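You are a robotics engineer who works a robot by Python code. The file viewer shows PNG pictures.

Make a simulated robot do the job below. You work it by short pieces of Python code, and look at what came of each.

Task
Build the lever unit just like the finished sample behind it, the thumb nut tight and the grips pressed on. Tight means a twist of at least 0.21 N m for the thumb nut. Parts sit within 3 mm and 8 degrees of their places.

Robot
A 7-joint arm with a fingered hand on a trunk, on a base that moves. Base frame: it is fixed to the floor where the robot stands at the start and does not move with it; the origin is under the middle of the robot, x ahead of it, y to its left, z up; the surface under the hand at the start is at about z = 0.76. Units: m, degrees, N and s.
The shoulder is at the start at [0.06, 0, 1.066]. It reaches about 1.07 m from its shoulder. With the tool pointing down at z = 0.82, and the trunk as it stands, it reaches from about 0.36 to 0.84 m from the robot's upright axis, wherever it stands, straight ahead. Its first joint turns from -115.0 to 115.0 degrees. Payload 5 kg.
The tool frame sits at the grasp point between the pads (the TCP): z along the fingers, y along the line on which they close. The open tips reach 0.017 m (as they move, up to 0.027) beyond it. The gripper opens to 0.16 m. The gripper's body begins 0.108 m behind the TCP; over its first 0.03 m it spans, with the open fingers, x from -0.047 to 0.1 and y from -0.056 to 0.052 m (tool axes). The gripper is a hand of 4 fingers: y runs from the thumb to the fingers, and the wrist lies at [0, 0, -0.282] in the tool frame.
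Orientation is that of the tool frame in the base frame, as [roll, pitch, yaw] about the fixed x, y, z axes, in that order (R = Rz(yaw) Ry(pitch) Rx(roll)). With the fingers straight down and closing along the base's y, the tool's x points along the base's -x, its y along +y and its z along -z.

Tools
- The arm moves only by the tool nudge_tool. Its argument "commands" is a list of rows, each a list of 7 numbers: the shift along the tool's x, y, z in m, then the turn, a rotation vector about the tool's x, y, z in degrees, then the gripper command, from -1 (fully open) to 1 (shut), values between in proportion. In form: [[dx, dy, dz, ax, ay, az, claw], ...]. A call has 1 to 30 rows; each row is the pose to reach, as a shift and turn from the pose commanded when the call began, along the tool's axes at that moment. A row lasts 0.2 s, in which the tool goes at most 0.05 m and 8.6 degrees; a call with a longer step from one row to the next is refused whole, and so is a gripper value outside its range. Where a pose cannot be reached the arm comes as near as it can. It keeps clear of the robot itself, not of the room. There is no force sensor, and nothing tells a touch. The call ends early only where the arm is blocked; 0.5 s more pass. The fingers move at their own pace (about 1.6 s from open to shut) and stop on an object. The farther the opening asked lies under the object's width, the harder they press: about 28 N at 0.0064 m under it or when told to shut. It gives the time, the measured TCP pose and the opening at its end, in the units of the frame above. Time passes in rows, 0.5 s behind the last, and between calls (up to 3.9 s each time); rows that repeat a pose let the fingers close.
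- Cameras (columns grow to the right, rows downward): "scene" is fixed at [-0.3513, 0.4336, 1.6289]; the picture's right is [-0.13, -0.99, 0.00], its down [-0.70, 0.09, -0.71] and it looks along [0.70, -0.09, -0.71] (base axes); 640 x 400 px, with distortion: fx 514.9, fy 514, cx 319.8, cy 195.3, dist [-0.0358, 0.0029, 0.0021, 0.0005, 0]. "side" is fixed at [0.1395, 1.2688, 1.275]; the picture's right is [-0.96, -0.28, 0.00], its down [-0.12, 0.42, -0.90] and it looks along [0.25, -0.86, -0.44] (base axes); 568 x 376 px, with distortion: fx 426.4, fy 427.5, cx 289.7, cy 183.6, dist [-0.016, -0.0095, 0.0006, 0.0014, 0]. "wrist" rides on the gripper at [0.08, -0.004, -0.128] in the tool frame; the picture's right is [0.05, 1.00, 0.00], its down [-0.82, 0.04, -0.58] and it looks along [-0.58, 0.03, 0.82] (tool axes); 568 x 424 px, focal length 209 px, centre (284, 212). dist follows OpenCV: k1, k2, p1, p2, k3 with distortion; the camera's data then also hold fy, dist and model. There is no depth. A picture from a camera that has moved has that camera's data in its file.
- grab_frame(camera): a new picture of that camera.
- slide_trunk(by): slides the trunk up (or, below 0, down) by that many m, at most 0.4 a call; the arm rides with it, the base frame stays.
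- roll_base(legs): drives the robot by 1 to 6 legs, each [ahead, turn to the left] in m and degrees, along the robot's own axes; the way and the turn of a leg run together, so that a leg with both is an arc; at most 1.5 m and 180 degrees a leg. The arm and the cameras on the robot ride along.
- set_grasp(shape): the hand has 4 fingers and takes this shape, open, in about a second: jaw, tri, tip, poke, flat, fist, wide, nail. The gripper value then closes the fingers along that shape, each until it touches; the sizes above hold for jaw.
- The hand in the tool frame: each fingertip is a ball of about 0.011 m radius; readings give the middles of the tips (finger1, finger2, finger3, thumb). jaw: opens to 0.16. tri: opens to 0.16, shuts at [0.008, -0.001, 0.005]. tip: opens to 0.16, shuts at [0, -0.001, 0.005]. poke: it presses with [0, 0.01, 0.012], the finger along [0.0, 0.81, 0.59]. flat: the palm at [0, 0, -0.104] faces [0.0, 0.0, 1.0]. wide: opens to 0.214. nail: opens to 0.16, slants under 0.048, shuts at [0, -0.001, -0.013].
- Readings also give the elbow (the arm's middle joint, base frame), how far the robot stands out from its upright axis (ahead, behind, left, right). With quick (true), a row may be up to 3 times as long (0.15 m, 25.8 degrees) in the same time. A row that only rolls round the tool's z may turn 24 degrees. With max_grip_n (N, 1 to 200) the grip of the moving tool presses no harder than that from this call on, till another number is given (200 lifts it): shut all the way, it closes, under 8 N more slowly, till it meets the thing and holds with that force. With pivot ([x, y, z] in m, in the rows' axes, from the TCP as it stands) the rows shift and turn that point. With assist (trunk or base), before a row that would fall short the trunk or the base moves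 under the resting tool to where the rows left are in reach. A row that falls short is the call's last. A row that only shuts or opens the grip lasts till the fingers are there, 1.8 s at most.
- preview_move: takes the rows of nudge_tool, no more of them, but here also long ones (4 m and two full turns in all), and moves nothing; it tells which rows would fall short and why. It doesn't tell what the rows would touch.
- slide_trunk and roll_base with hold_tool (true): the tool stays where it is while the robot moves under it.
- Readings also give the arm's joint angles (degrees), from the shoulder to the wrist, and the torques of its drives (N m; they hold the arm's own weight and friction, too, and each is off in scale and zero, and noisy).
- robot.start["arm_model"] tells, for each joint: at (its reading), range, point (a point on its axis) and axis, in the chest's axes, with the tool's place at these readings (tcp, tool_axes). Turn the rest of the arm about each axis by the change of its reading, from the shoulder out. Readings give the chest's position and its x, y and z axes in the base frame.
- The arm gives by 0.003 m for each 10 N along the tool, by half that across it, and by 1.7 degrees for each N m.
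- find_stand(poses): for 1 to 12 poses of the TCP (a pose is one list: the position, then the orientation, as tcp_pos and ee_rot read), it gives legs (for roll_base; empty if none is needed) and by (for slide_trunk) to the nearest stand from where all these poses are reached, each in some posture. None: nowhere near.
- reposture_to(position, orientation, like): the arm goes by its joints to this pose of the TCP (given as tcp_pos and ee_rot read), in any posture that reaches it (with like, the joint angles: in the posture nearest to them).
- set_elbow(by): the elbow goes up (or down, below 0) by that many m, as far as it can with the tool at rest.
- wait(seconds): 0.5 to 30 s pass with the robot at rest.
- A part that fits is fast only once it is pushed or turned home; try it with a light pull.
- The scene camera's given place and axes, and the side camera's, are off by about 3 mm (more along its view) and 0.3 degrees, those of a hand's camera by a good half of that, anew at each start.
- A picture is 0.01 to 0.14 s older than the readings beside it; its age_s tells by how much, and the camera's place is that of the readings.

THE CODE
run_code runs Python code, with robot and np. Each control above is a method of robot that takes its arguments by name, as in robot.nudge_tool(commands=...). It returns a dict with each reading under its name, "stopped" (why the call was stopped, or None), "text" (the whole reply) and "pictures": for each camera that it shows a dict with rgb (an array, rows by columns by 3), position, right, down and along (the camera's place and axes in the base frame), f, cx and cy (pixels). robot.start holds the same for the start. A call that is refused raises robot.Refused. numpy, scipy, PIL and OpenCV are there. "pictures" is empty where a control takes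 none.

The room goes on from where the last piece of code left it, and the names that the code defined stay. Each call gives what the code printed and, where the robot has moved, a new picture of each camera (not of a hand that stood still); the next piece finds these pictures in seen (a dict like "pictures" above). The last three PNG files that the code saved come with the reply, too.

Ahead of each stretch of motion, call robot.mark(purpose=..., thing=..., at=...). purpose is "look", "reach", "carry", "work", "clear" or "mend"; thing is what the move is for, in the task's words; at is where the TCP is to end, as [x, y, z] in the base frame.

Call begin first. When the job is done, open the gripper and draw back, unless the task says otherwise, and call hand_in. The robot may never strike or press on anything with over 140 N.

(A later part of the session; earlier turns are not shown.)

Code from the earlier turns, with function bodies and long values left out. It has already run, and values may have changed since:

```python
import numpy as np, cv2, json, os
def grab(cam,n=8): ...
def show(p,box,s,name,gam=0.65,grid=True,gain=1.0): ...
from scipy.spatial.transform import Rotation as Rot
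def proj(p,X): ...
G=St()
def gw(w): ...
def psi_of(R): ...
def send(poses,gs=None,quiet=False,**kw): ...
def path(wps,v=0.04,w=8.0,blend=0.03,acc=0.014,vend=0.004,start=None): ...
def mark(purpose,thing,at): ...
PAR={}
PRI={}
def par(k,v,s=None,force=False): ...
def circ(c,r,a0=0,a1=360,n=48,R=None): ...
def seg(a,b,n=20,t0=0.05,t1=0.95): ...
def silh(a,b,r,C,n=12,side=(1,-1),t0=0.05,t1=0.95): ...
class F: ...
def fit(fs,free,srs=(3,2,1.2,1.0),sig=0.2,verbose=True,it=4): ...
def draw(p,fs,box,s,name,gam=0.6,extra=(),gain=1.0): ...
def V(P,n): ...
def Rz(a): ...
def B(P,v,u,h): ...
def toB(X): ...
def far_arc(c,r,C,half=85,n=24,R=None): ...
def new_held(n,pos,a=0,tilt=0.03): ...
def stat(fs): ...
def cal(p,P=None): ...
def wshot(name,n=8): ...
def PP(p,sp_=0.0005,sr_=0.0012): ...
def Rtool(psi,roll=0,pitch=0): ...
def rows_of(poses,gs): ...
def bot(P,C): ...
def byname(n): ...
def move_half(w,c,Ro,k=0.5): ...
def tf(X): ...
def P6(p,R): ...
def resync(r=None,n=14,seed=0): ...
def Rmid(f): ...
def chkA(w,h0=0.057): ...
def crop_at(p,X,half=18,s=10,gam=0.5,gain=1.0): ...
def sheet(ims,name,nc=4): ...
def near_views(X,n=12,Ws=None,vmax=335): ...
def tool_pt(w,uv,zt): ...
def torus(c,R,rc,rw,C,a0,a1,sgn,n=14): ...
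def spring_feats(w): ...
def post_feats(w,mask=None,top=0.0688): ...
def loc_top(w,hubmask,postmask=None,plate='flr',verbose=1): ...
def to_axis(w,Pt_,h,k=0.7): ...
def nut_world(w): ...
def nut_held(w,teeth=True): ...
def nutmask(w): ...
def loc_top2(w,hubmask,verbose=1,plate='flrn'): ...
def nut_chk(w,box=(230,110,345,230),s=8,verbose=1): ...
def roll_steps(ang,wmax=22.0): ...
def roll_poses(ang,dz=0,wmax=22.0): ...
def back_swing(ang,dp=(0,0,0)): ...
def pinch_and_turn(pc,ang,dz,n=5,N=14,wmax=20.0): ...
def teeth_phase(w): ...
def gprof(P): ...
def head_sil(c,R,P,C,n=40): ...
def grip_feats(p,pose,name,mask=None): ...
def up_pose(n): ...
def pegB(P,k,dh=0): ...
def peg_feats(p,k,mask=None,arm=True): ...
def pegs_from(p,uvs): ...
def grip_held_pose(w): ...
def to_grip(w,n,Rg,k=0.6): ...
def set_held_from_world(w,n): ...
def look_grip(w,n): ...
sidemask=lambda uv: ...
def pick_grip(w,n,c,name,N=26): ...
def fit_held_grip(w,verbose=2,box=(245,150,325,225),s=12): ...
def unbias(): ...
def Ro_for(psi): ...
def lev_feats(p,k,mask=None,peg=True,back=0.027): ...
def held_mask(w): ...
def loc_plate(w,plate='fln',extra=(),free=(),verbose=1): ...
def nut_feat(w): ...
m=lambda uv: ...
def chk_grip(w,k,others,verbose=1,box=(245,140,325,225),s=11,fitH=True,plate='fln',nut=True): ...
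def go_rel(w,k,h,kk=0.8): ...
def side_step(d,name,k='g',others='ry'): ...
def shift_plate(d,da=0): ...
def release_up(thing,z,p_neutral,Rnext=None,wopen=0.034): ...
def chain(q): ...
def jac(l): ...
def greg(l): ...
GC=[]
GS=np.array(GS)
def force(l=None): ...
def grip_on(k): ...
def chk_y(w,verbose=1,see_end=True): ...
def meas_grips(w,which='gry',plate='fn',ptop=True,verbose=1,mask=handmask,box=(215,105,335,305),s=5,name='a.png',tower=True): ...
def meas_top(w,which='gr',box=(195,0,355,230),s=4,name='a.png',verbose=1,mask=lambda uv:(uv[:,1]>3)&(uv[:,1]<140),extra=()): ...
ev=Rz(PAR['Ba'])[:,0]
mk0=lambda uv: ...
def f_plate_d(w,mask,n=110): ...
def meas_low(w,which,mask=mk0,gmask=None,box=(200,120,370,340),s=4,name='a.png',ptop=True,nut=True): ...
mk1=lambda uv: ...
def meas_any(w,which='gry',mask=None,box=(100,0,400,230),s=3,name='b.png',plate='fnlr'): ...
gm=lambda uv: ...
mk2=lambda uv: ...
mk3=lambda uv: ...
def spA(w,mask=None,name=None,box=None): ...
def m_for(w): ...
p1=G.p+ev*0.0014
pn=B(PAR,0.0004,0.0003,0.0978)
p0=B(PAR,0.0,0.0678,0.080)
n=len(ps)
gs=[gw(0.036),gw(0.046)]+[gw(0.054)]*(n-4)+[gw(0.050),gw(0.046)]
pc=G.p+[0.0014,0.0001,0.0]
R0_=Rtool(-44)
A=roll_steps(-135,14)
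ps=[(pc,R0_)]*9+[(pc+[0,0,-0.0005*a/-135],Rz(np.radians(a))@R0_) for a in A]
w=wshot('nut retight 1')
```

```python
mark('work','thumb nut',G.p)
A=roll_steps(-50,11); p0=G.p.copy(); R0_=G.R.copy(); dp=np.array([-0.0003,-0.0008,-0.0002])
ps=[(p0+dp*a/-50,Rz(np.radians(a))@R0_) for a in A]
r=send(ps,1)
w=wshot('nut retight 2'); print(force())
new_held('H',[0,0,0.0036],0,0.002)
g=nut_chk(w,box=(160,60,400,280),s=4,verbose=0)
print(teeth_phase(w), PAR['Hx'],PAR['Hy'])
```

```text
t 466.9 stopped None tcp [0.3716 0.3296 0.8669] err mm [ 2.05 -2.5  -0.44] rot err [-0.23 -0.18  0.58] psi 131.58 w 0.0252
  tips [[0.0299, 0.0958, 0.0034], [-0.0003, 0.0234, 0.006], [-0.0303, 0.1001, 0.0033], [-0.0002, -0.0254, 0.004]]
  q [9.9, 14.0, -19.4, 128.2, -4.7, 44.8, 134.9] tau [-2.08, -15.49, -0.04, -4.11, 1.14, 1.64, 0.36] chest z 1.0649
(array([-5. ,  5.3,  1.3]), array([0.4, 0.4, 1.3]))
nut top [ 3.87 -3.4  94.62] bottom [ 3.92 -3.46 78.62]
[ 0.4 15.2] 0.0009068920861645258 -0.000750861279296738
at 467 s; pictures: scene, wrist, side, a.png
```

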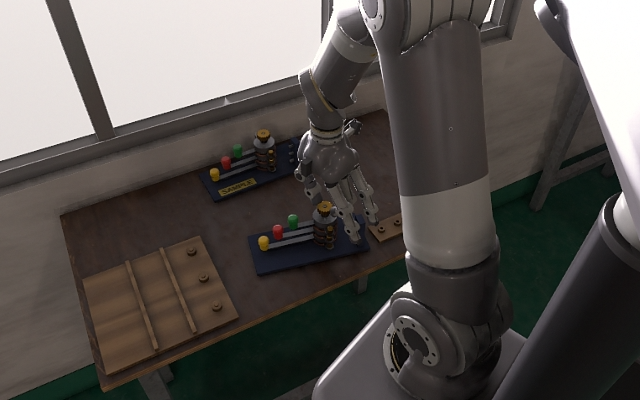

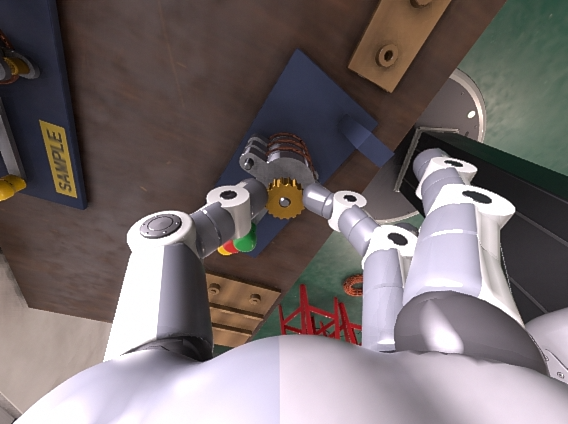

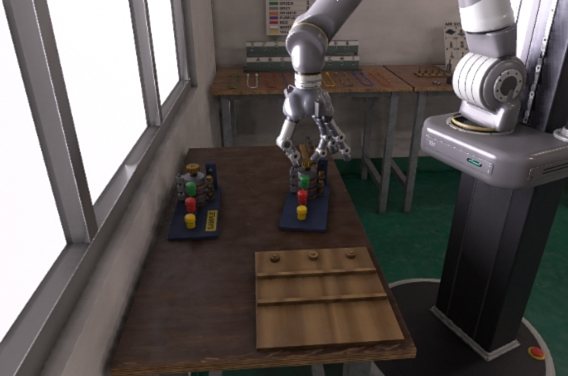

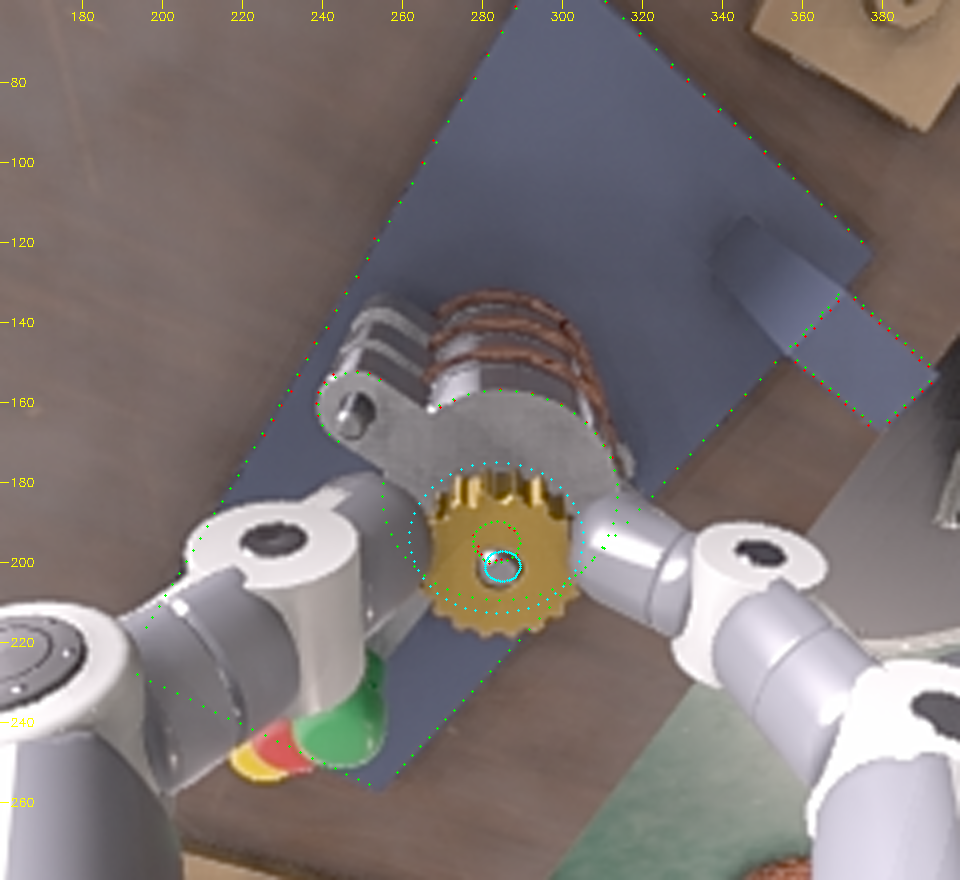

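```python
w=byname('nut retight 2'); print(w['r'].keys())
new_held('H',[-0.0045,0,0.0036],0,0.002)
g=nut_chk(w,box=(225,140,345,240),s=8,verbose=1)
print(teeth_phase(w), PAR['Hx'],PAR['Hy'])
fr=[(l['joint angles'][6],l['joint torques'][6],l['width'],l['t']) for l in G.log if l['t']>250 and l['cg']<0.8]
fr=np.array(fr); print(len(fr),'free tau7 mean',fr[:,1].mean(),fr[:,1].std()); 
print(fr[np.argsort(fr[:,0])][-8:])
l=G.log[-1]; g_=greg(l); d=np.array(l['joint torques'])-np.array([g_[j]@GC[j] for j in range(7)]); print('resid tau',d.round(2),GS)
```

```text
dict_keys(['stopped', 'taken'])
Hx=-4.12±0.48  Hy=-0.05±0.06  Hz=2.48±0.74
nut retight 2_dx=-0.31±0.09  nut retight 2_dy=0.29±0.08  nut retight 2_dz=2.17±0.20  nut retight 2_rx=0.52±1.06  nut retight 2_ry=-0.28±1.05  nut retight 2_rz=4.42±0.94
nut retight 2/plf n23 0.43(-0.25); nut retight 2/pll n0 0.00(0.00); nut retight 2/plr n19 0.28(0.28); nut retight 2/pln n8 0.09(-0.09); nut retight 2/ttoptu0 n10 0.60(0.60); nut retight 2/ttoptu1 n10 0.57(0.57); nut retight 2/ttopv1 n6 0.74(-0.74); nut retight 2/ttopv-1 n6 0.77(-0.77); nut retight 2/Ahub n14 0.23(-0.10); nut retight 2/Alug n12 0.25(-0.25)
true-cmd [ 1.7308 -2.2146  1.7333]
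nut top [ 0.56  0.45 96.34] bottom [ 0.6   0.39 80.34]
[5.  7.6] -0.00411602165557757 -4.7498856253543856e-05
34 free tau7 mean -0.10441176470588234 0.032193457178767045
[[ 21.4     -0.1      0.0263 432.2   ]
 [ 21.9     -0.15     0.0231 445.5   ]
 [ 53.7     -0.18     0.0402 435.7   ]
 [ 57.7     -0.06     0.0646 252.7   ]
 [ 58.6     -0.11     0.0642 253.5   ]
 [ 74.7     -0.08     0.0356 358.    ]
 [ 77.      -0.12     0.0331 359.1   ]
 [ 99.3     -0.06     0.0424 420.3   ]]
resid tau [-2.11  0.65  1.53  1.78  1.09  1.51  0.46] [0.4812 0.6664 0.3689 0.4654 0.0916 0.0989 0.0412]
at 467 s; pictures: a.png
```

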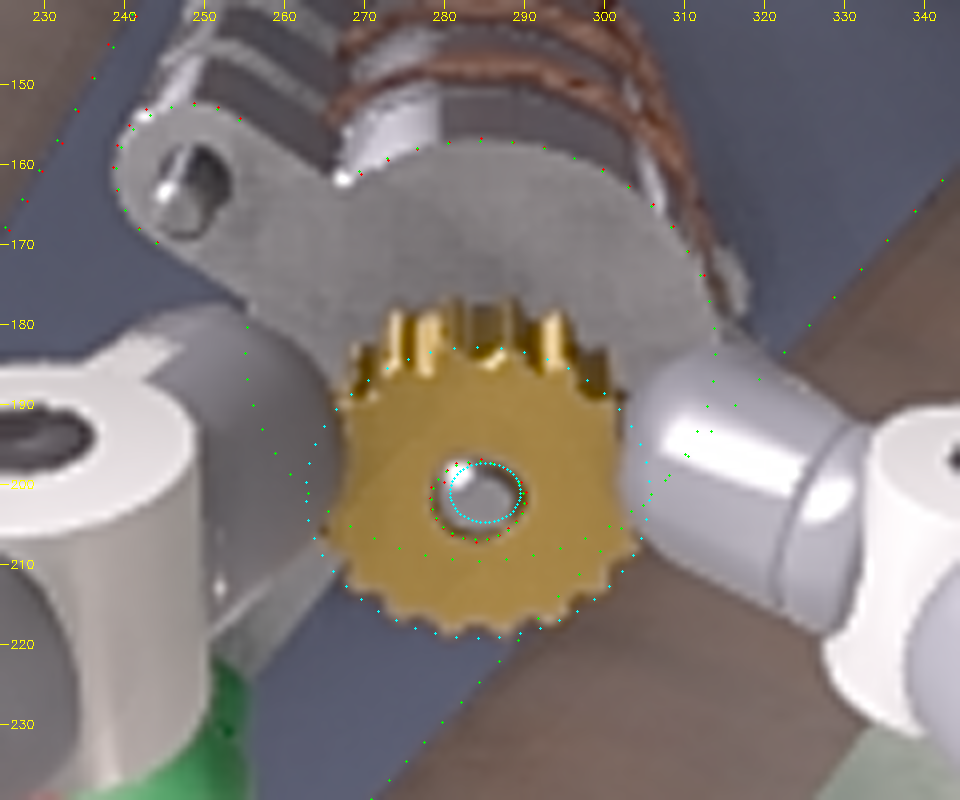

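```python
ims=[]
Xs=np.array([0.607,0.372,0.81])
for n in['nut eased','nut eased 2','nut stroke 5c','above green','green over peg','green at peg','nut over post','above B','lev g1','at green','grip green','nut back 4']:
    w_=byname(n); uv=proj(cal(w_),[Xs])[0]; 
    x0=int(np.clip(uv[0]-45,0,568-90)); y0=int(np.clip(uv[1]-45,0,424-90))
    a=show(w_,(x0,y0,x0+90,y0+90),4,None,gam=0.55); cv2.putText(a,n,(5,350),0,0.6,(0,255,0),1); ims.append(a)
sheet(ims,'a.png',4)
ims=[]
Xs=np.array([0.4334,0.0423,0.795])
for n in['above yellow','at yellow','grip yellow','above red','at red','above pin3','lift pin3','nut retight 1']:
    w_=byname(n); uv=proj(cal(w_),[Xs])[0]; 
    x0=int(np.clip(uv[0]-60,0,568-120)); y0=int(np.clip(uv[1]-60,0,424-120))
    a=show(w_,(x0,y0,x0+120,y0+120),3,None,gam=0.55); cv2.putText(a,n,(5,350),0,0.6,(0,255,0),1); ims.append(a)
sheet(ims,'b.png',4)
```

```text
at 467 s; pictures: a.png, b.png
```

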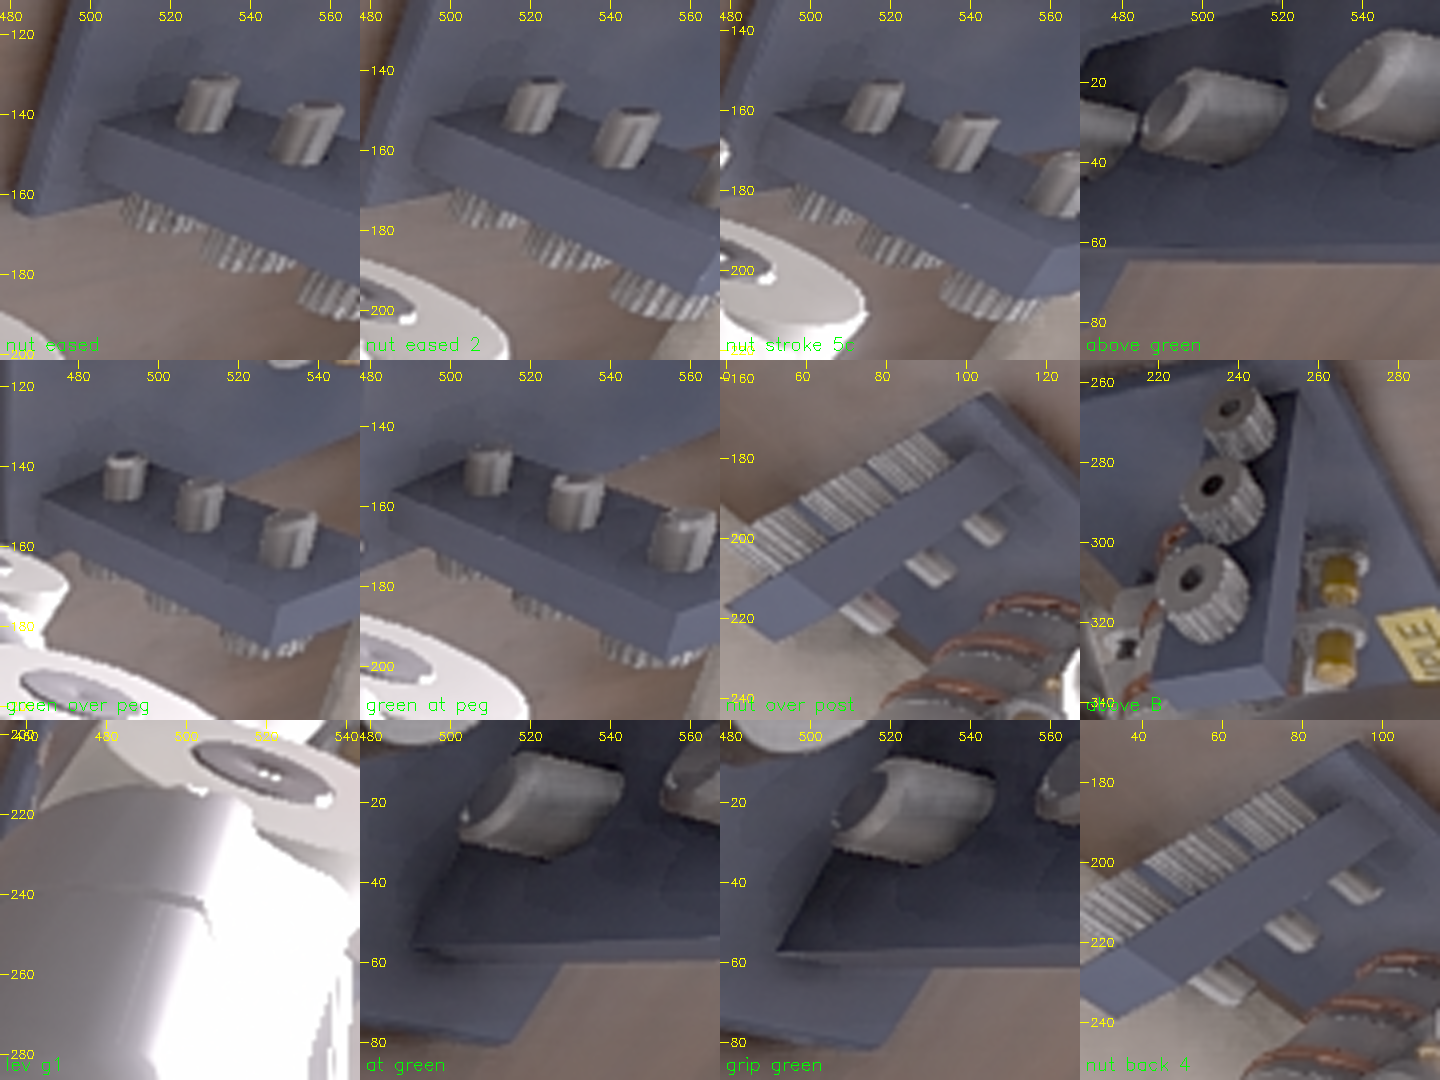

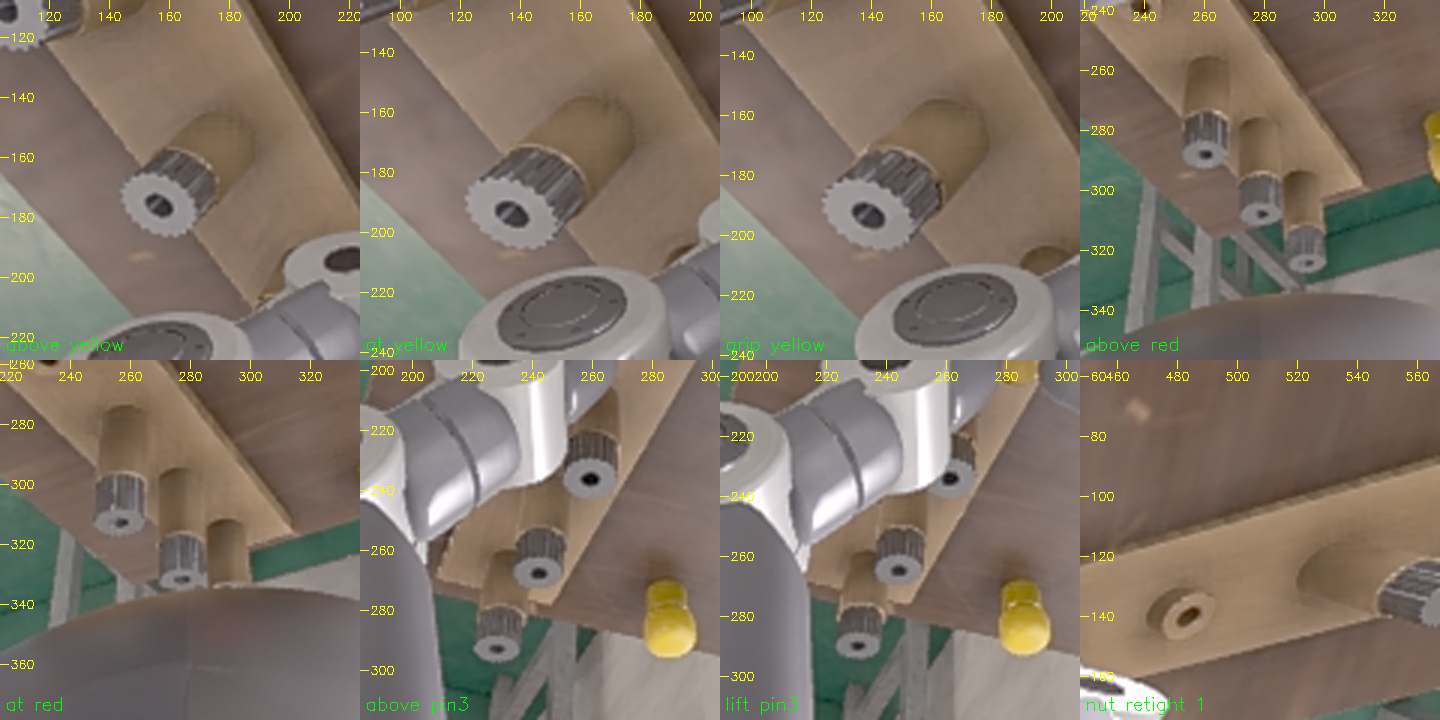

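```python
for k,v_ in dict(Sx=0.6212,Sy=0.4452,Sz=0.7703,Sa=np.radians(22.7)).items(): par(k,v_,0.004 if k!='Sa' else 0.03,True)
PRI['Sz']=(0.7703,0.0005)
def SB(P,v,u,h): return V(P,'S')+Rz(P['Sa'])@np.array([v,u,h])
def towerwire(Bf,P):
    out=[]
    for a in(1,-1):
        for u in('tu0','tu1'): out.append(seg(Bf(P,P['tv']+a*P['tw'],P[u],0),Bf(P,P['tv']+a*P['tw'],P[u],P['th']),24,0,1)[0])
        out.append(seg(Bf(P,P['tv']+a*P['tw'],P['tu0'],P['th']),Bf(P,P['tv']+a*P['tw'],P['tu1'],P['th']),6,0,1)[0])
    for u in('tu0','tu1'): out.append(seg(Bf(P,P['tv']-P['tw'],P[u],P['th']),Bf(P,P['tv']+P['tw'],P[u],P['th']),10,0,1)[0])
    return out
ims=[]
Xs=SB(PAR,-0.036,-0.065,0.037)
for n in['nut over post','nut back 4','above B','green at peg','nut eased 2','at B']:
    w_=byname(n); uv=proj(cal(w_),[Xs])[0]; 
    x0=int(np.clip(uv[0]-50,0,568-100)); y0=int(np.clip(uv[1]-50,0,424-100))
    a=draw(w_,[],(x0,y0,x0+100,y0+100),5,None,gam=0.55,extra=towerwire(SB,PAR)); cv2.putText(a,n,(5,490),0,0.6,(0,255,0),1); ims.append(a)
sheet(ims,'a.png',3)
```

```text
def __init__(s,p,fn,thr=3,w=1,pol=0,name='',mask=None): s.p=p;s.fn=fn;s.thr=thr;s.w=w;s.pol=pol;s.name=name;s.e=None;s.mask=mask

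at 467 s; pictures: a.png
```

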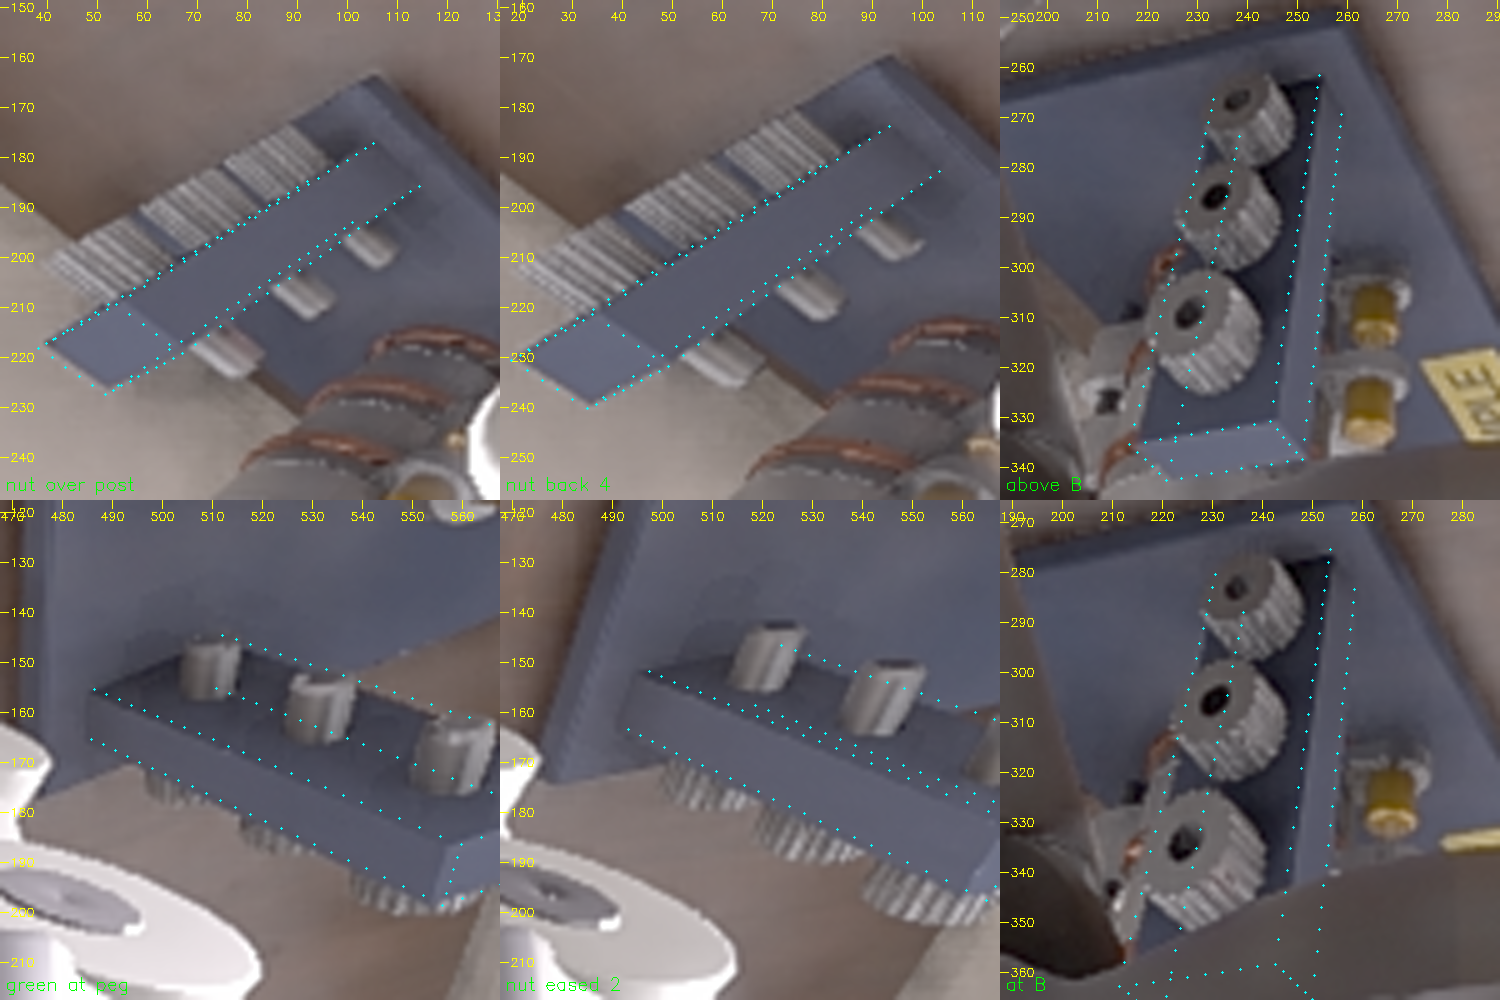

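```python
for k,v_ in dict(aR=0.008,aL=0.012,ar=0.004,aS=0.025,ab=0.0025).items(): par(k,v_,0.002,True)
def RS(P): return Rz(P['Sa'])@np.array([[1,0,0],[0,0,-1],[0,1,0.]])
def sh(P,i): return P['h1']+i*P['hp']
names=['nut over post','nut back 4','above B','at B','green at peg','nut eased 2']
save_=dict(PAR)
fs=[];ks=[]
for n in names:
    w_=byname(n); ks+=PP(w_,0.001,0.0012)
    def vedge(a,u): return F(w_,(lambda P,C,a=a,u=u:seg(SB(P,P['tv']+a*P['tw'],P[u],0),SB(P,P['tv']+a*P['tw'],P[u],P['th']),24,0.1,0.97)),name='ve',mask=lambda uv:(uv[:,0]<565)&(uv[:,1]<333))
    if n in('nut over post','nut back 4'):
        fs+=[vedge(-1,'tu1'),vedge(-1,'tu0')]
        fs+=[F(w_,lambda P,C:seg(SB(P,P['tv']+P['tw'],P['tu0'],P['th']),SB(P,P['tv']+P['tw'],P['tu1'],P['th']),6,0.1,0.9),name='tt')]
        for i in range(3):
            fs.append(F(w_,(lambda P,C,i=i:circ(SB(P,P['tv'],P['tu1']-P['aL'],sh(P,i)),P['aR'],100,200,8,RS(P))),name='hend'))
            fs.append(F(w_,(lambda P,C,i=i:circ(SB(P,P['tv'],P['tu1']+P['aS'],sh(P,i)),P['ar'],100,220,5,RS(P))),name='send'))
            fs.append(F(w_,(lambda P,C,i=i:silh(SB(P,P['tv'],P['tu0']+0.002,sh(P,i)),SB(P,P['tv'],P['tu1']+P['aS'],sh(P,i)),P['ar'],C,4)),name='ssil'))
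    elif n in('above B','at B'):
        fs+=[vedge(-1,'tu1')]
        for i in range(3):
            fs.append(F(w_,(lambda P,C,i=i:circ(SB(P,P['tv'],P['tu1']-P['aL'],sh(P,i)),P['ab'],n=10,R=RS(P))),name='bore'))
            fs.append(F(w_,(lambda P,C,i=i:silh(SB(P,P['tv'],P['tu1'],sh(P,i)),SB(P,P['tv'],P['tu1']-P['aL'],sh(P,i)),P['aR'],C,5)),name='hsil'))
            fs.append(F(w_,(lambda P,C,i=i:far_arc(SB(P,P['tv'],P['tu1'],sh(P,i)),P['aR'],C,70,10,RS(P))),name='hfoot',mask=lambda uv:uv[:,1]<340))
    else:
        fs+=[vedge(-1,'tu1'),vedge(-1,'tu0')]
        for i in range(2):
            fs.append(F(w_,(lambda P,C,i=i:silh(SB(P,P['tv'],P['tu0'],sh(P,i)),SB(P,P['tv'],P['tu1']+P['aS'],sh(P,i)),P['ar'],C,6,t0=0.2,t1=0.8)),name='ssil'))
fit(fs,['Sx','Sy','Sa','aR','aL','ar','aS','ab']+ks,srs=(2,1.5,1.2,1),verbose=0)
print({k:round(PAR[k]*1e3,2) for k in['Sx','Sy','Sa','aR','aL','ar','aS','ab']})
ims=[]
for n in names:
    w_=byname(n); uv=proj(cal(w_),[Xs])[0]; 
    x0=int(np.clip(uv[0]-50,0,568-100)); y0=int(np.clip(uv[1]-50,0,424-100))
    a=draw(w_,fs,(x0,y0,x0+100,y0+100),5,None,gam=0.55); cv2.putText(a,n,(5,490),0,0.6,(0,255,0),1); ims.append(a)
sheet(ims,'a.png',3)
for k in ks: PAR[k]=save_.get(k,0.0)
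```

```text
{'Sx': np.float64(619.47), 'Sy': np.float64(444.51), 'Sa': np.float64(391.29), 'aR': np.float64(8.19), 'aL': np.float64(12.01), 'ar': np.float64(4.04), 'aS': np.float64(24.65), 'ab': np.float64(2.81)}
at 467 s; pictures: a.png
```

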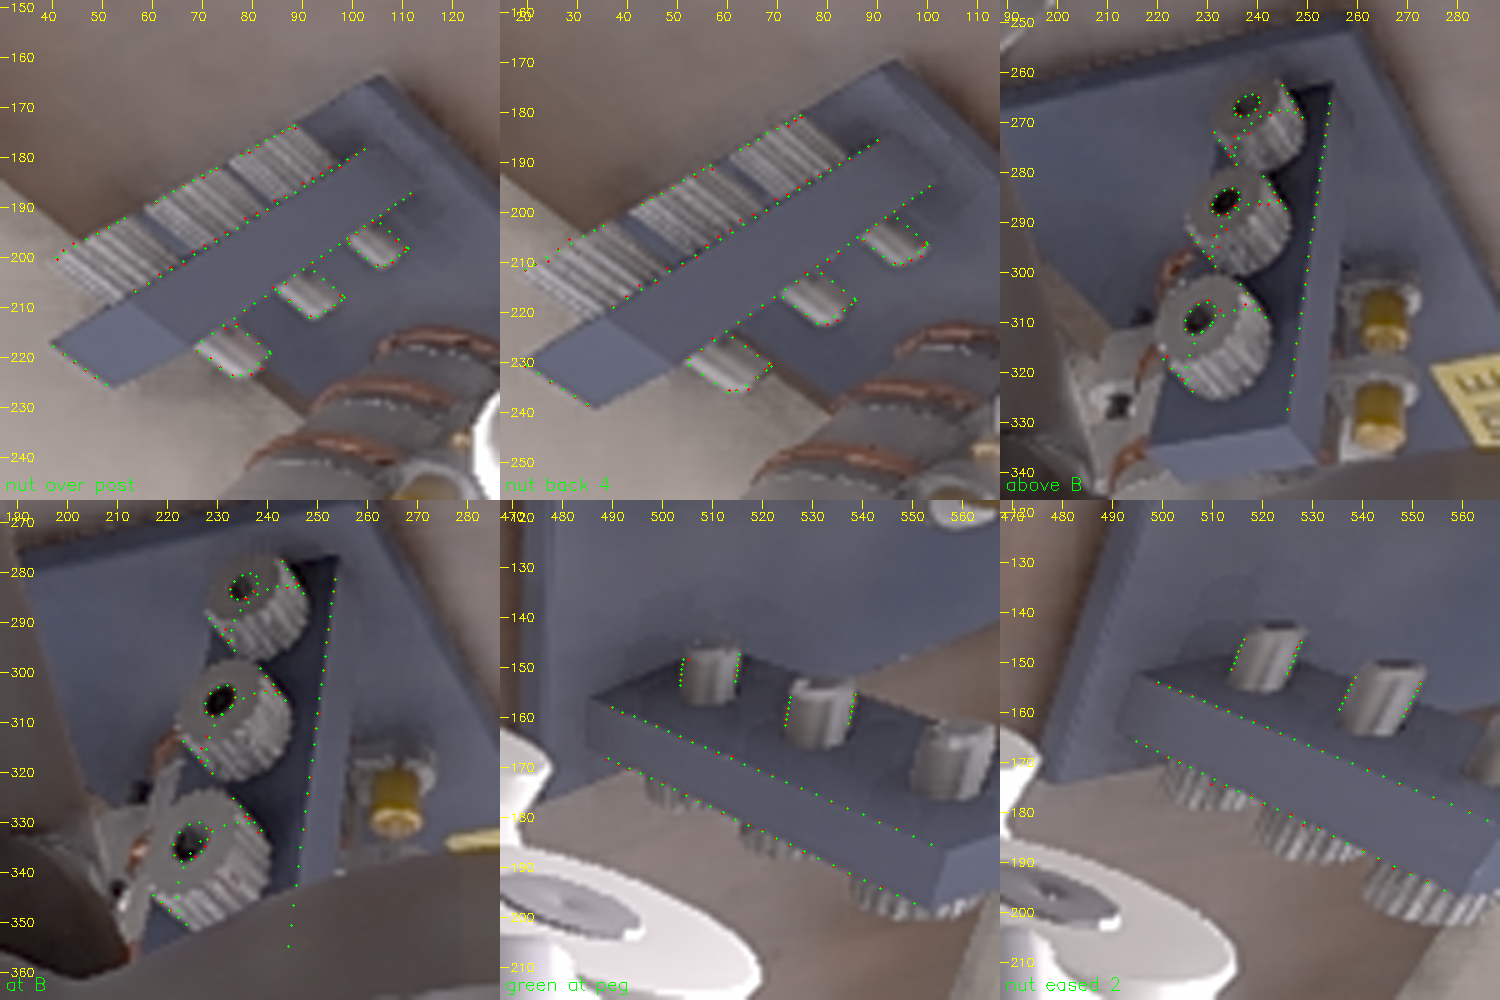

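```python
am=robot.start['arm_model']
l=G.log[-1]; Cp=np.array(l['chest position']); Cx=np.array(l['chest axes']).T
LO,HI=np.array(am['range']).T
def fk(q):
    q0=np.array(am['at']); R=np.eye(3); t=np.zeros(3); pts=[]
    for j in range(7):
        a=np.array(am['axis'][j]); p=np.array(am['point'][j]); Rj=Rot.from_rotvec(a/np.linalg.norm(a)*np.radians(q[j]-q0[j])).as_matrix()
        pts.append(Cp+Cx@(R@p+t)); t=R@(p-Rj@p)+t; R=R@Rj
    return Cp+Cx@(R@np.array(am['tcp'])+t), Cx@R@np.array(am['tool_axes']).T, np.array(pts)
p_,R_,pts=fk(l['joint angles']); print(p_-l['mp'],Rot.from_matrix(R_@l['mR'].T).as_rotvec(degrees=True),pts.round(3))
def ik_step(q,p,R,n=6):
    q=np.array(q,float)
    for _ in range(n):
        p0,R0,_p=fk(q); e=np.r_[p-p0,0.3*Rot.from_matrix(R@R0.T).as_rotvec()]
        if np.linalg.norm(e)<1e-5: break
        J=np.zeros((6,7))
        for j in range(7):
            d=q.copy(); d[j]+=0.01; p1,R1,_p=fk(d); J[:,j]=np.r_[p1-p0,0.3*Rot.from_matrix(R1@R0.T).as_rotvec()]/0.01
        q+=J.T@np.linalg.solve(J@J.T+1e-9*np.eye(6),e)
    return q
def ik_path(q,poses):
    out=[]
    for p,R in poses: q=ik_step(q,p,R,3); out.append(q)
    return np.array(out)
def R_ins(alpha,roll=0):
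    a=np.radians(alpha); z=np.array([0,np.cos(a),-np.sin(a)]); y=np.array([-1.,0,0]); x=np.cross(y,z)
    return Rz(PAR['Ba'])@Rot.from_rotvec([0,np.radians(roll),0]).as_matrix()@np.c_[x,y,z]
def R_pick(alpha,az):
    # az: heading of the tool's z in the base frame; the camera is on top
    a=np.radians(alpha); z=np.array([np.sin(a),0,-np.cos(a)]); x=np.array([np.cos(a),0,np.sin(a)]); y=np.cross(z,x)
    return Rz(np.radians(az))@np.c_[x,y,z]
ADJ=np.array([[0.4177,0.0833,0.8076],[0.4334,0.0423,0.8076],[0.4491,0.0011,0.8076]])
q0=np.array(l['joint angles']); al=55
for az in(-120,-100,-81,-60,-40,-20,0):
    up=(G.p+[0,0,0.04],G.R)
    P1=path([up,(ADJ[0]+[0,0,0.05],R_pick(al,az)),(ADJ[0],R_pick(al,az))],v=0.04)
    Q1=ik_path(q0,P1)
    P2=path([(ADJ[0]+[0,0,0.05],R_pick(al,az)),(B(PAR,-0.036,-0.13,0.03),R_ins(al)),(B(PAR,-0.036,-0.085,0.0185),R_ins(al))],start=P1[-1])
    Q2=ik_path(Q1[-1],P2)
    print(az,len(P1),len(P2),'pick',Q1[-1].round(0),'ins',Q2[-1].round(0),'q7 range',Q2[:,6].min().round(),Q2[:,6].max().round(),'min|q6|',np.abs(np.r_[Q1[:,5],Q2[:,5]]).min().round())
```

```text
[-0.0005  0.0007  0.0006] [ 0.0151 -0.0771  0.1572] [[-0.02   0.229  0.965]
 [-0.02   0.229  1.065]
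 [ 0.004  0.244  1.178]
 [ 0.096  0.288  1.431]
 [ 0.204  0.308  1.358]
 [ 0.37   0.331  1.149]
 [ 0.37   0.331  1.079]]
-120 15 17 pick [  7.  58. -39. 100. -34.  75. 200.] ins [ 64.  32.   2. 127.  26.  56. 101.] q7 range 99.0 199.0 min|q6| 47.0
-100 14 16 pick [  0.  53. -39. 113. -43.  55. 209.] ins [ 68.  32.   5. 127.  24.  55. 103.] q7 range 101.0 208.0 min|q6| 43.0
-81 12 16 pick [ -7.  50. -42. 127. -60.  37. 226.] ins [ 72.  32.  10. 127.  22.  53. 106.] q7 range 104.0 224.0 min|q6| 34.0
-60 12 16 pick [ -11.   48.  -45.  140. -114.   28.  272.] ins [ 77.  33.  16. 127.  18.  51. 110.] q7 range 108.0 268.0 min|q6| 18.0
-40 11 17 pick [   6.   41.  -34.  150. -163.   53.  282.] ins [ 31.  38. -36. 127. -99. -75. 301.] q7 range 271.0 302.0 min|q6| 1.0
-20 12 18 pick [  27.   39.  -31.  154. -203.   74.  272.] ins [  99.   40.   40.  127. -159.  -45.  335.] q7 range 271.0 335.0 min|q6| 4.0
0 14 19 pick [  34.   45.  -41.  151. -242.   90.  266.] ins [  29.   39.  -38.  127. -321.   76.  438.] q7 range 267.0 438.0 min|q6| 6.0
at 467 s; pictures: none, as the robot has not moved
```

```python
def pv(wps):
    r=robot.preview_move(commands=rows_of([(np.array(w[0],float),w[1]) for w in wps],[G.g]*len(wps))); return r
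up=(G.p+[0,0,0.04],G.R.copy())
for al in(45,55):
  for az in(-150,-135,-120,-100,-81):
    Rp=R_pick(al,az)
    wps=[up,(ADJ[0]+[0,0,0.06],Rp),(ADJ[0],Rp),(ADJ[0]+[0,0,0.05],Rp),(B(PAR,-0.036,-0.13,0.03),R_ins(al)),(B(PAR,-0.036,-0.085,0.0185),R_ins(al))]
    r=pv(wps); print(al,az,r['text'][:330].replace('\n',' | '))
print(r.keys())
```

```text
45 -150 every row is in reach | fingertips at the last pose, as now bent (base frame): [[0.254, 0.209, 0.765], [0.323, 0.243, 0.785], [0.243, 0.249, 0.808], [0.37, 0.249, 0.787]]
45 -135 every row is in reach | fingertips at the last pose, as now bent (base frame): [[0.254, 0.209, 0.765], [0.323, 0.243, 0.785], [0.243, 0.249, 0.808], [0.37, 0.249, 0.787]]
45 -120 every row is in reach | fingertips at the last pose, as now bent (base frame): [[0.254, 0.209, 0.765], [0.323, 0.243, 0.785], [0.243, 0.249, 0.808], [0.37, 0.249, 0.787]]
45 -100 every row is in reach | fingertips at the last pose, as now bent (base frame): [[0.254, 0.209, 0.765], [0.323, 0.243, 0.785], [0.243, 0.249, 0.808], [0.37, 0.249, 0.787]]
45 -81 every row is in reach | fingertips at the last pose, as now bent (base frame): [[0.254, 0.209, 0.765], [0.323, 0.243, 0.785], [0.243, 0.249, 0.808], [0.37, 0.249, 0.787]]
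55 -150 every row is in reach | fingertips at the last pose, as now bent (base frame): [[0.255, 0.205, 0.769], [0.323, 0.242, 0.784], [0.243, 0.252, 0.804], [0.37, 0.249, 0.786]]
55 -135 every row is in reach | fingertips at the last pose, as now bent (base frame): [[0.255, 0.205, 0.769], [0.323, 0.242, 0.784], [0.243, 0.252, 0.804], [0.37, 0.249, 0.786]]
55 -120 every row is in reach | fingertips at the last pose, as now bent (base frame): [[0.255, 0.205, 0.769], [0.323, 0.242, 0.784], [0.243, 0.252, 0.804], [0.37, 0.249, 0.786]]
55 -100 every row is in reach | fingertips at the last pose, as now bent (base frame): [[0.255, 0.205, 0.769], [0.323, 0.242, 0.784], [0.243, 0.252, 0.804], [0.37, 0.249, 0.786]]
55 -81 every row is in reach | fingertips at the last pose, as now bent (base frame): [[0.255, 0.205, 0.769], [0.323, 0.242, 0.784], [0.243, 0.252, 0.804], [0.37, 0.249, 0.786]]
dict_keys(['stopped', 'text', 'every row is in reach', 'fingertips at the last pose, as now bent (base frame)', 'pictures'])
at 467 s; pictures: scene, wrist, side
```

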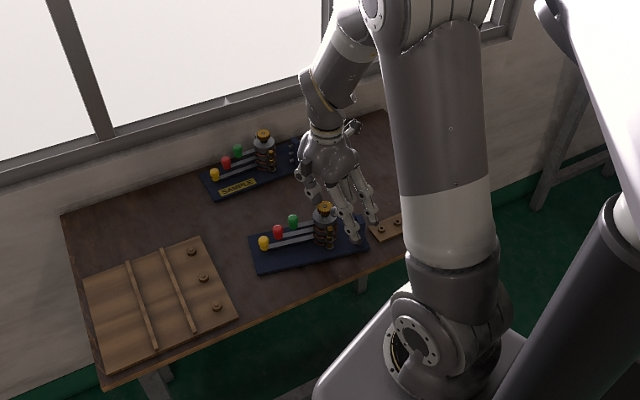

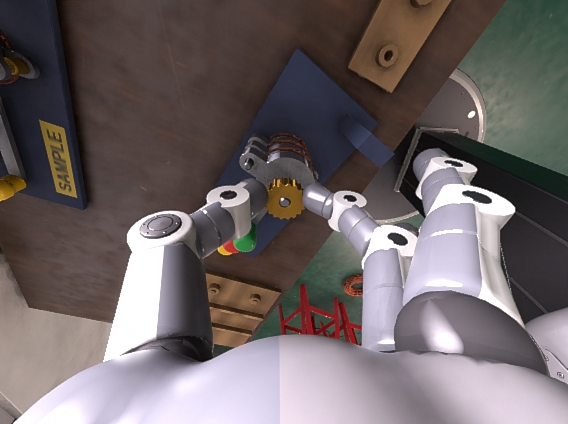

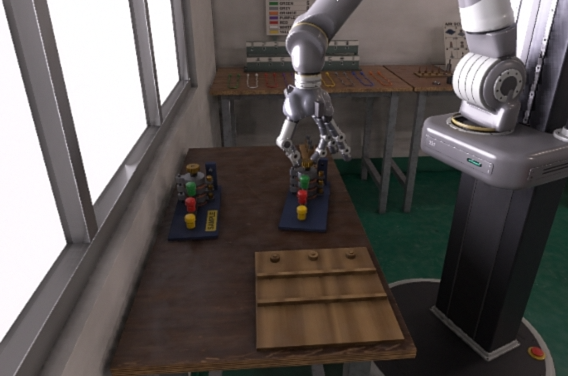

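```python
def ik_lim(q,p,R,lim=166,n=8):
    q=ik_step(q,p,R,4)
    if q[6]<=lim: return q
    for _ in range(n):
        p0,R0,_p=fk(q); e=np.r_[p-p0,0.3*Rot.from_matrix(R@R0.T).as_rotvec(),(lim-q[6])*0.005]
        if np.linalg.norm(e)<1e-5: break
        J=np.zeros((7,7)); J[6,6]=0.005
        for j in range(7):
            d=q.copy(); d[j]+=0.01; p1,R1,_p=fk(d); J[:6,j]=np.r_[p1-p0,0.3*Rot.from_matrix(R1@R0.T).as_rotvec()]/0.01
        q+=np.clip(np.linalg.solve(J.T@J+1e-10*np.eye(7),J.T@e),-10,10)
    return q
def ikp(q,poses):
    out=[]
    for p,R in poses: q=ik_lim(q,p,R); out.append(q)
    return np.array(out)
for al in(45,55):
  for az in(-135,-120,-100,-81):
    for i in(0,2):
        P1=path([up,(ADJ[i]+[0,0,0.05],R_pick(al,az)),(ADJ[i],R_pick(al,az))],v=0.02,w=4)
        Q1=ikp(q0,P1); pts=fk(Q1[-1])[2]
        print(al,az,i,'pick',Q1[-1].round(0),'elbow',pts[3].round(2),'wrist',pts[5].round(2),pts[6].round(2),'err',np.linalg.norm(fk(Q1[-1])[0]-ADJ[i]).round(4))
```

```text
45 -135 0 pick [ -2.  79. -72.  96.   7.  89. 166.] elbow [0.28 0.47 1.13] wrist [0.56 0.22 1.01] [0.52 0.19 0.96] err 0.0
45 -135 2 pick [ 10.  78. -69.  87.   3.  86. 166.] elbow [0.32 0.4  1.13] wrist [0.59 0.14 1.01] [0.55 0.11 0.96] err 0.0
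45 -120 0 pick [ -9.  74. -69. 104.   8.  72. 166.] elbow [0.24 0.5  1.16] wrist [0.52 0.26 1.01] [0.49 0.21 0.96] err 0.0
45 -120 2 pick [  4.  73. -66.  97.   5.  67. 166.] elbow [0.3  0.43 1.17] wrist [0.55 0.17 1.01] [0.52 0.13 0.96] err 0.0
45 -100 0 pick [-15.  66. -65. 116.   9.  48. 166.] elbow [0.2  0.51 1.2 ] wrist [0.45 0.28 1.01] [0.44 0.23 0.96] err 0.0
45 -100 2 pick [ -1.  65. -62. 111.   4.  42. 166.] elbow [0.26 0.45 1.21] wrist [0.48 0.2  1.01] [0.48 0.15 0.96] err 0.0
45 -81 0 pick [-19.  59. -62. 128.   8.  24. 166.] elbow [0.18 0.51 1.25] wrist [0.39 0.28 1.01] [0.39 0.23 0.96] err 0.0
45 -81 2 pick [ -3.  58. -59. 123.   2.  17. 166.] elbow [0.24 0.45 1.26] wrist [0.42 0.2  1.01] [0.43 0.15 0.96] err 0.0
55 -135 0 pick [ -2.  85. -72.  90.  -1.  98. 166.] elbow [0.28 0.48 1.09] wrist [0.58 0.25 0.97] [0.54 0.21 0.93] err 0.0
55 -135 2 pick [  9.  85. -71.  81.  -3.  94. 166.] elbow [0.32 0.41 1.09] wrist [0.61 0.16 0.97] [0.57 0.12 0.93] err 0.0
55 -120 0 pick [-11.  83. -71. 100.   4.  80. 166.] elbow [0.24 0.52 1.1 ] wrist [0.53 0.28 0.97] [0.5  0.23 0.93] err 0.0
55 -120 2 pick [  1.  83. -70.  93.   3.  74. 166.] elbow [0.29 0.46 1.1 ] wrist [0.56 0.2  0.97] [0.54 0.15 0.93] err 0.0
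55 -100 0 pick [-20.  79. -69. 113.  10.  54. 166.] elbow [0.19 0.55 1.13] wrist [0.46 0.31 0.97] [0.45 0.25 0.93] err 0.0
55 -100 2 pick [ -8.  78. -68. 109.   8.  46. 166.] elbow [0.25 0.5  1.13] wrist [0.49 0.23 0.97] [0.48 0.17 0.93] err 0.0
55 -81 0 pick [-26.  73. -66. 127.  15.  27. 166.] elbow [0.15 0.57 1.16] wrist [0.38 0.31 0.97] [0.39 0.25 0.93] err 0.0
55 -81 2 pick [-12.  72. -64. 123.  12.  18. 166.] elbow [0.22 0.51 1.17] wrist [0.41 0.23 0.97] [0.42 0.17 0.93] err 0.0
at 467 s; pictures: none, as the robot has not moved
```

```python
for i in range(3):
    par('J%dx'%i,ADJ[i,0],0.003,True); par('J%dy'%i,ADJ[i,1],0.003,True)
par('Jtop',0.8076,0.002,True); par('aRt',0.008,0.001,True); PRI['ab']=(0.0026,0.001); PRI['aL']=(0.012,0.0003)
def Jc(P,i,d=0): return np.array([P['J%dx'%i],P['J%dy'%i],P['Jtop']-d])
def rack_feats(w,i,mask=None,rim=True):
    out=[F(w,lambda P,C:circ(Jc(P,i),P['ab'],n=14),name='bore%d'%i,mask=mask)]
    if rim:
        out+=[F(w,lambda P,C:circ(Jc(P,i),P['aRt'],n=36),name='rim%d'%i,mask=mask,w=0.4),
              F(w,lambda P,C:silh(Jc(P,i),Jc(P,i,P['aL']),P['aR'],C,5,t0=0.15,t1=0.85),name='sil%d'%i,mask=mask,w=0.6)]
    return out
use={'above yellow':[1,2],'at yellow':[1,2],'grip yellow':[1,2],'above red':[0,1,2],'at red':[0],'above pin3':[0,1,2],'lift pin3':[1,2]}
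fs=[];ks=[]
for n,ii in use.items():
    w_=byname(n); ks+=PP(w_,0.0008,0.0012)
    for i in ii:
        uv=proj(cal(w_),[Jc(PAR,i)])[0]
        if 15<uv[0]<553 and 15<uv[1]<325: fs+=rack_feats(w_,i)
        else: print('skip',n,i,uv)
fit(fs,['J%d%s'%(i,a) for i in range(3) for a in 'xy']+['Jtop','ab','aRt','aR']+ks,srs=(2,1.5,1.2,1),verbose=0)
print({k:round(float(PAR[k])*1e3,2) for k in ['J%d%s'%(i,a) for i in range(3) for a in 'xy']+['Jtop','ab','aRt','aR']}); stat(fs)
ims=[]
for n in use:
    w_=byname(n); uv=proj(cal(w_),[Jc(PAR,1,0.006)])[0]
    x0=int(np.clip(uv[0]-45,0,568-90)); y0=int(np.clip(uv[1]-45,0,424-90))
    a=draw(w_,fs,(x0,y0,x0+90,y0+90),4,None,gam=0.6); cv2.putText(a,n,(5,350),0,0.6,(0,255,0),1); ims.append(a)
sheet(ims,'a.png',4)
```

```text
{'J0x': 417.47, 'J0y': 83.5, 'J1x': 433.15, 'J1y': 42.49, 'J2x': 449.02, 'J2y': 1.67, 'Jtop': 808.12, 'ab': 2.78, 'aRt': 7.74, 'aR': 7.84}
above yellow/bore1 n14 0.18(-0.18); above yellow/rim1 n36 0.22(-0.06); above yellow/sil1 n10 0.39(0.10); above yellow/bore2 n2 0.22(0.22); above yellow/rim2 n24 0.42(-0.33); above yellow/sil2 n9 0.31(0.12); at yellow/bore1 n14 0.16(-0.16); at yellow/rim1 n36 0.31(0.21); at yellow/sil1 n9 0.17(-0.02); at yellow/bore2 n7 1.05(0.29); at yellow/rim2 n16 0.45(0.17); at yellow/sil2 n7 0.86(0.09); grip yellow/bore1 n14 0.17(-0.17); grip yellow/rim1 n36 0.32(0.20); grip yellow/sil1 n10 0.61(-0.18); grip yellow/bore2 n6 0.28(-0.22); grip yellow/rim2 n14 0.61(-0.21); grip yellow/sil2 n7 0.52(-0.42); above red/bore0 n14 0.19(0.19); above red/rim0 n36 0.10(0.04); above red/sil0 n10 0.30(0.10); above red/bore1 n14 0.12(0.07); above red/rim1 n36 0.15(-0.07); above red/sil1 n10 0.60(-0.30); above red/bore2 n13 0.13(0.08); above red/rim2 n36 0.07(-0.02); above red/sil2 n8 0.30(-0.09); at red/bore0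 n13 0.15(0.15); at red/rim0 n35 0.10(-0.00); at red/sil0 n10 0.32(0.26); above pin3/bore0 n14 0.12(0.12); above pin3/rim0 n35 0.12(0.00); above pin3/sil0 n10 0.08(-0.07); above pin3/bore1 n14 0.06(0.05); above pin3/rim1 n36 0.13(-0.03); above pin3/sil1 n9 0.25(-0.02); above pin3/bore2 n14 0.12(0.12); above pin3/rim2 n36 0.08(-0.00); above pin3/sil2 n10 0.37(-0.14); lift pin3/bore1 n14 0.15(0.13); lift pin3/rim1 n34 0.11(0.03); lift pin3/sil1 n8 0.23(-0.19); lift pin3/bore2 n14 0.21(0.21); lift pin3/rim2 n36 0.11(-0.06); lift pin3/sil2 n8 0.18(-0.08)
at 467 s; pictures: a.png
```

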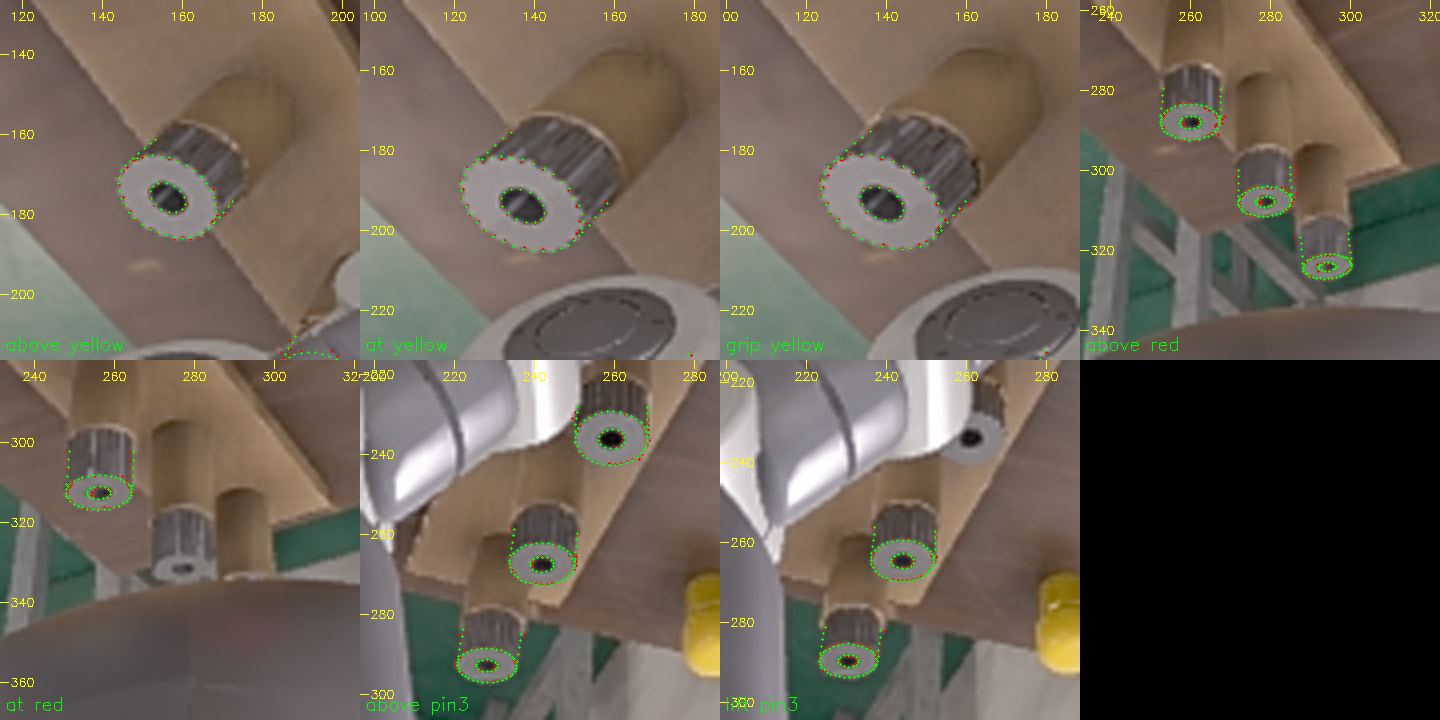

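```python
pz=B(PAR,0.001,-0.001,0.0972); pu=B(PAR,0.002,-0.006,0.126)
mark('clear','thumb nut',pu)
ps=[(G.p.copy(),G.R.copy())]*3+path([(pu,G.R.copy())],v=0.02,vend=0.012)
r=send(ps,[gw(0.034),gw(0.042),gw(0.046)]+[gw(0.046)]*(len(ps)-3))
w=wshot('nut left')
s3=grab('side',12); s4=grab('scene',8)
g=meas_any(byname('nut retight 1'),'ry',box=(110,80,390,230),s=4,name='b.png',plate='flr')
show(w,(150,100,400,300),4,'a.png')
show(s3,(265,140,345,240),10,'c.png',gam=0.7)
```

```text
t 469.6 stopped None tcp [0.3721 0.3255 0.8967] err mm [ 1.12 -1.34  0.44] rot err [-0.03 -0.08 -0.03] psi 130.97 w 0.0438
  tips [[0.0302, 0.1236, -0.0139], [-0.0005, 0.0331, 0.007], [-0.0306, 0.1222, -0.0117], [0.0006, -0.0347, 0.0044]]
  q [9.4, 10.6, -20.5, 127.1, -7.9, 50.0, 135.0] tau [-0.18, -14.53, -0.85, -6.1, -0.05, 0.25, -0.12] chest z 1.0649
nut retight 1_dx=1.04±0.12  nut retight 1_dy=-0.10±0.10  nut retight 1_dz=-0.76±0.13  nut retight 1_rx=-2.67±0.86  nut retight 1_ry=-3.79±1.12  nut retight 1_rz=-1.00±0.86  Prv=-0.46±0.17  Pyv=-0.19±0.13
nut retight 1/plf n40 0.19(0.12); nut retight 1/pll n9 0.87(-0.87); nut retight 1/plr n16 0.16(-0.01); nut retight 1/nutbore n16 0.56(-0.07); nut retight 1/rhead n7 0.24(0.01); nut retight 1/yhead n18 0.16(0.06)
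tcp in plate [ 2.43  0.01 96.43] true-cmd [ 0.65 -0.06 -0.87]
{'r': (-0.46, 0.26), 'y': (-0.19, 0.08)}
at 470 s; pictures: scene, wrist, side, b.png, a.png, c.png
```

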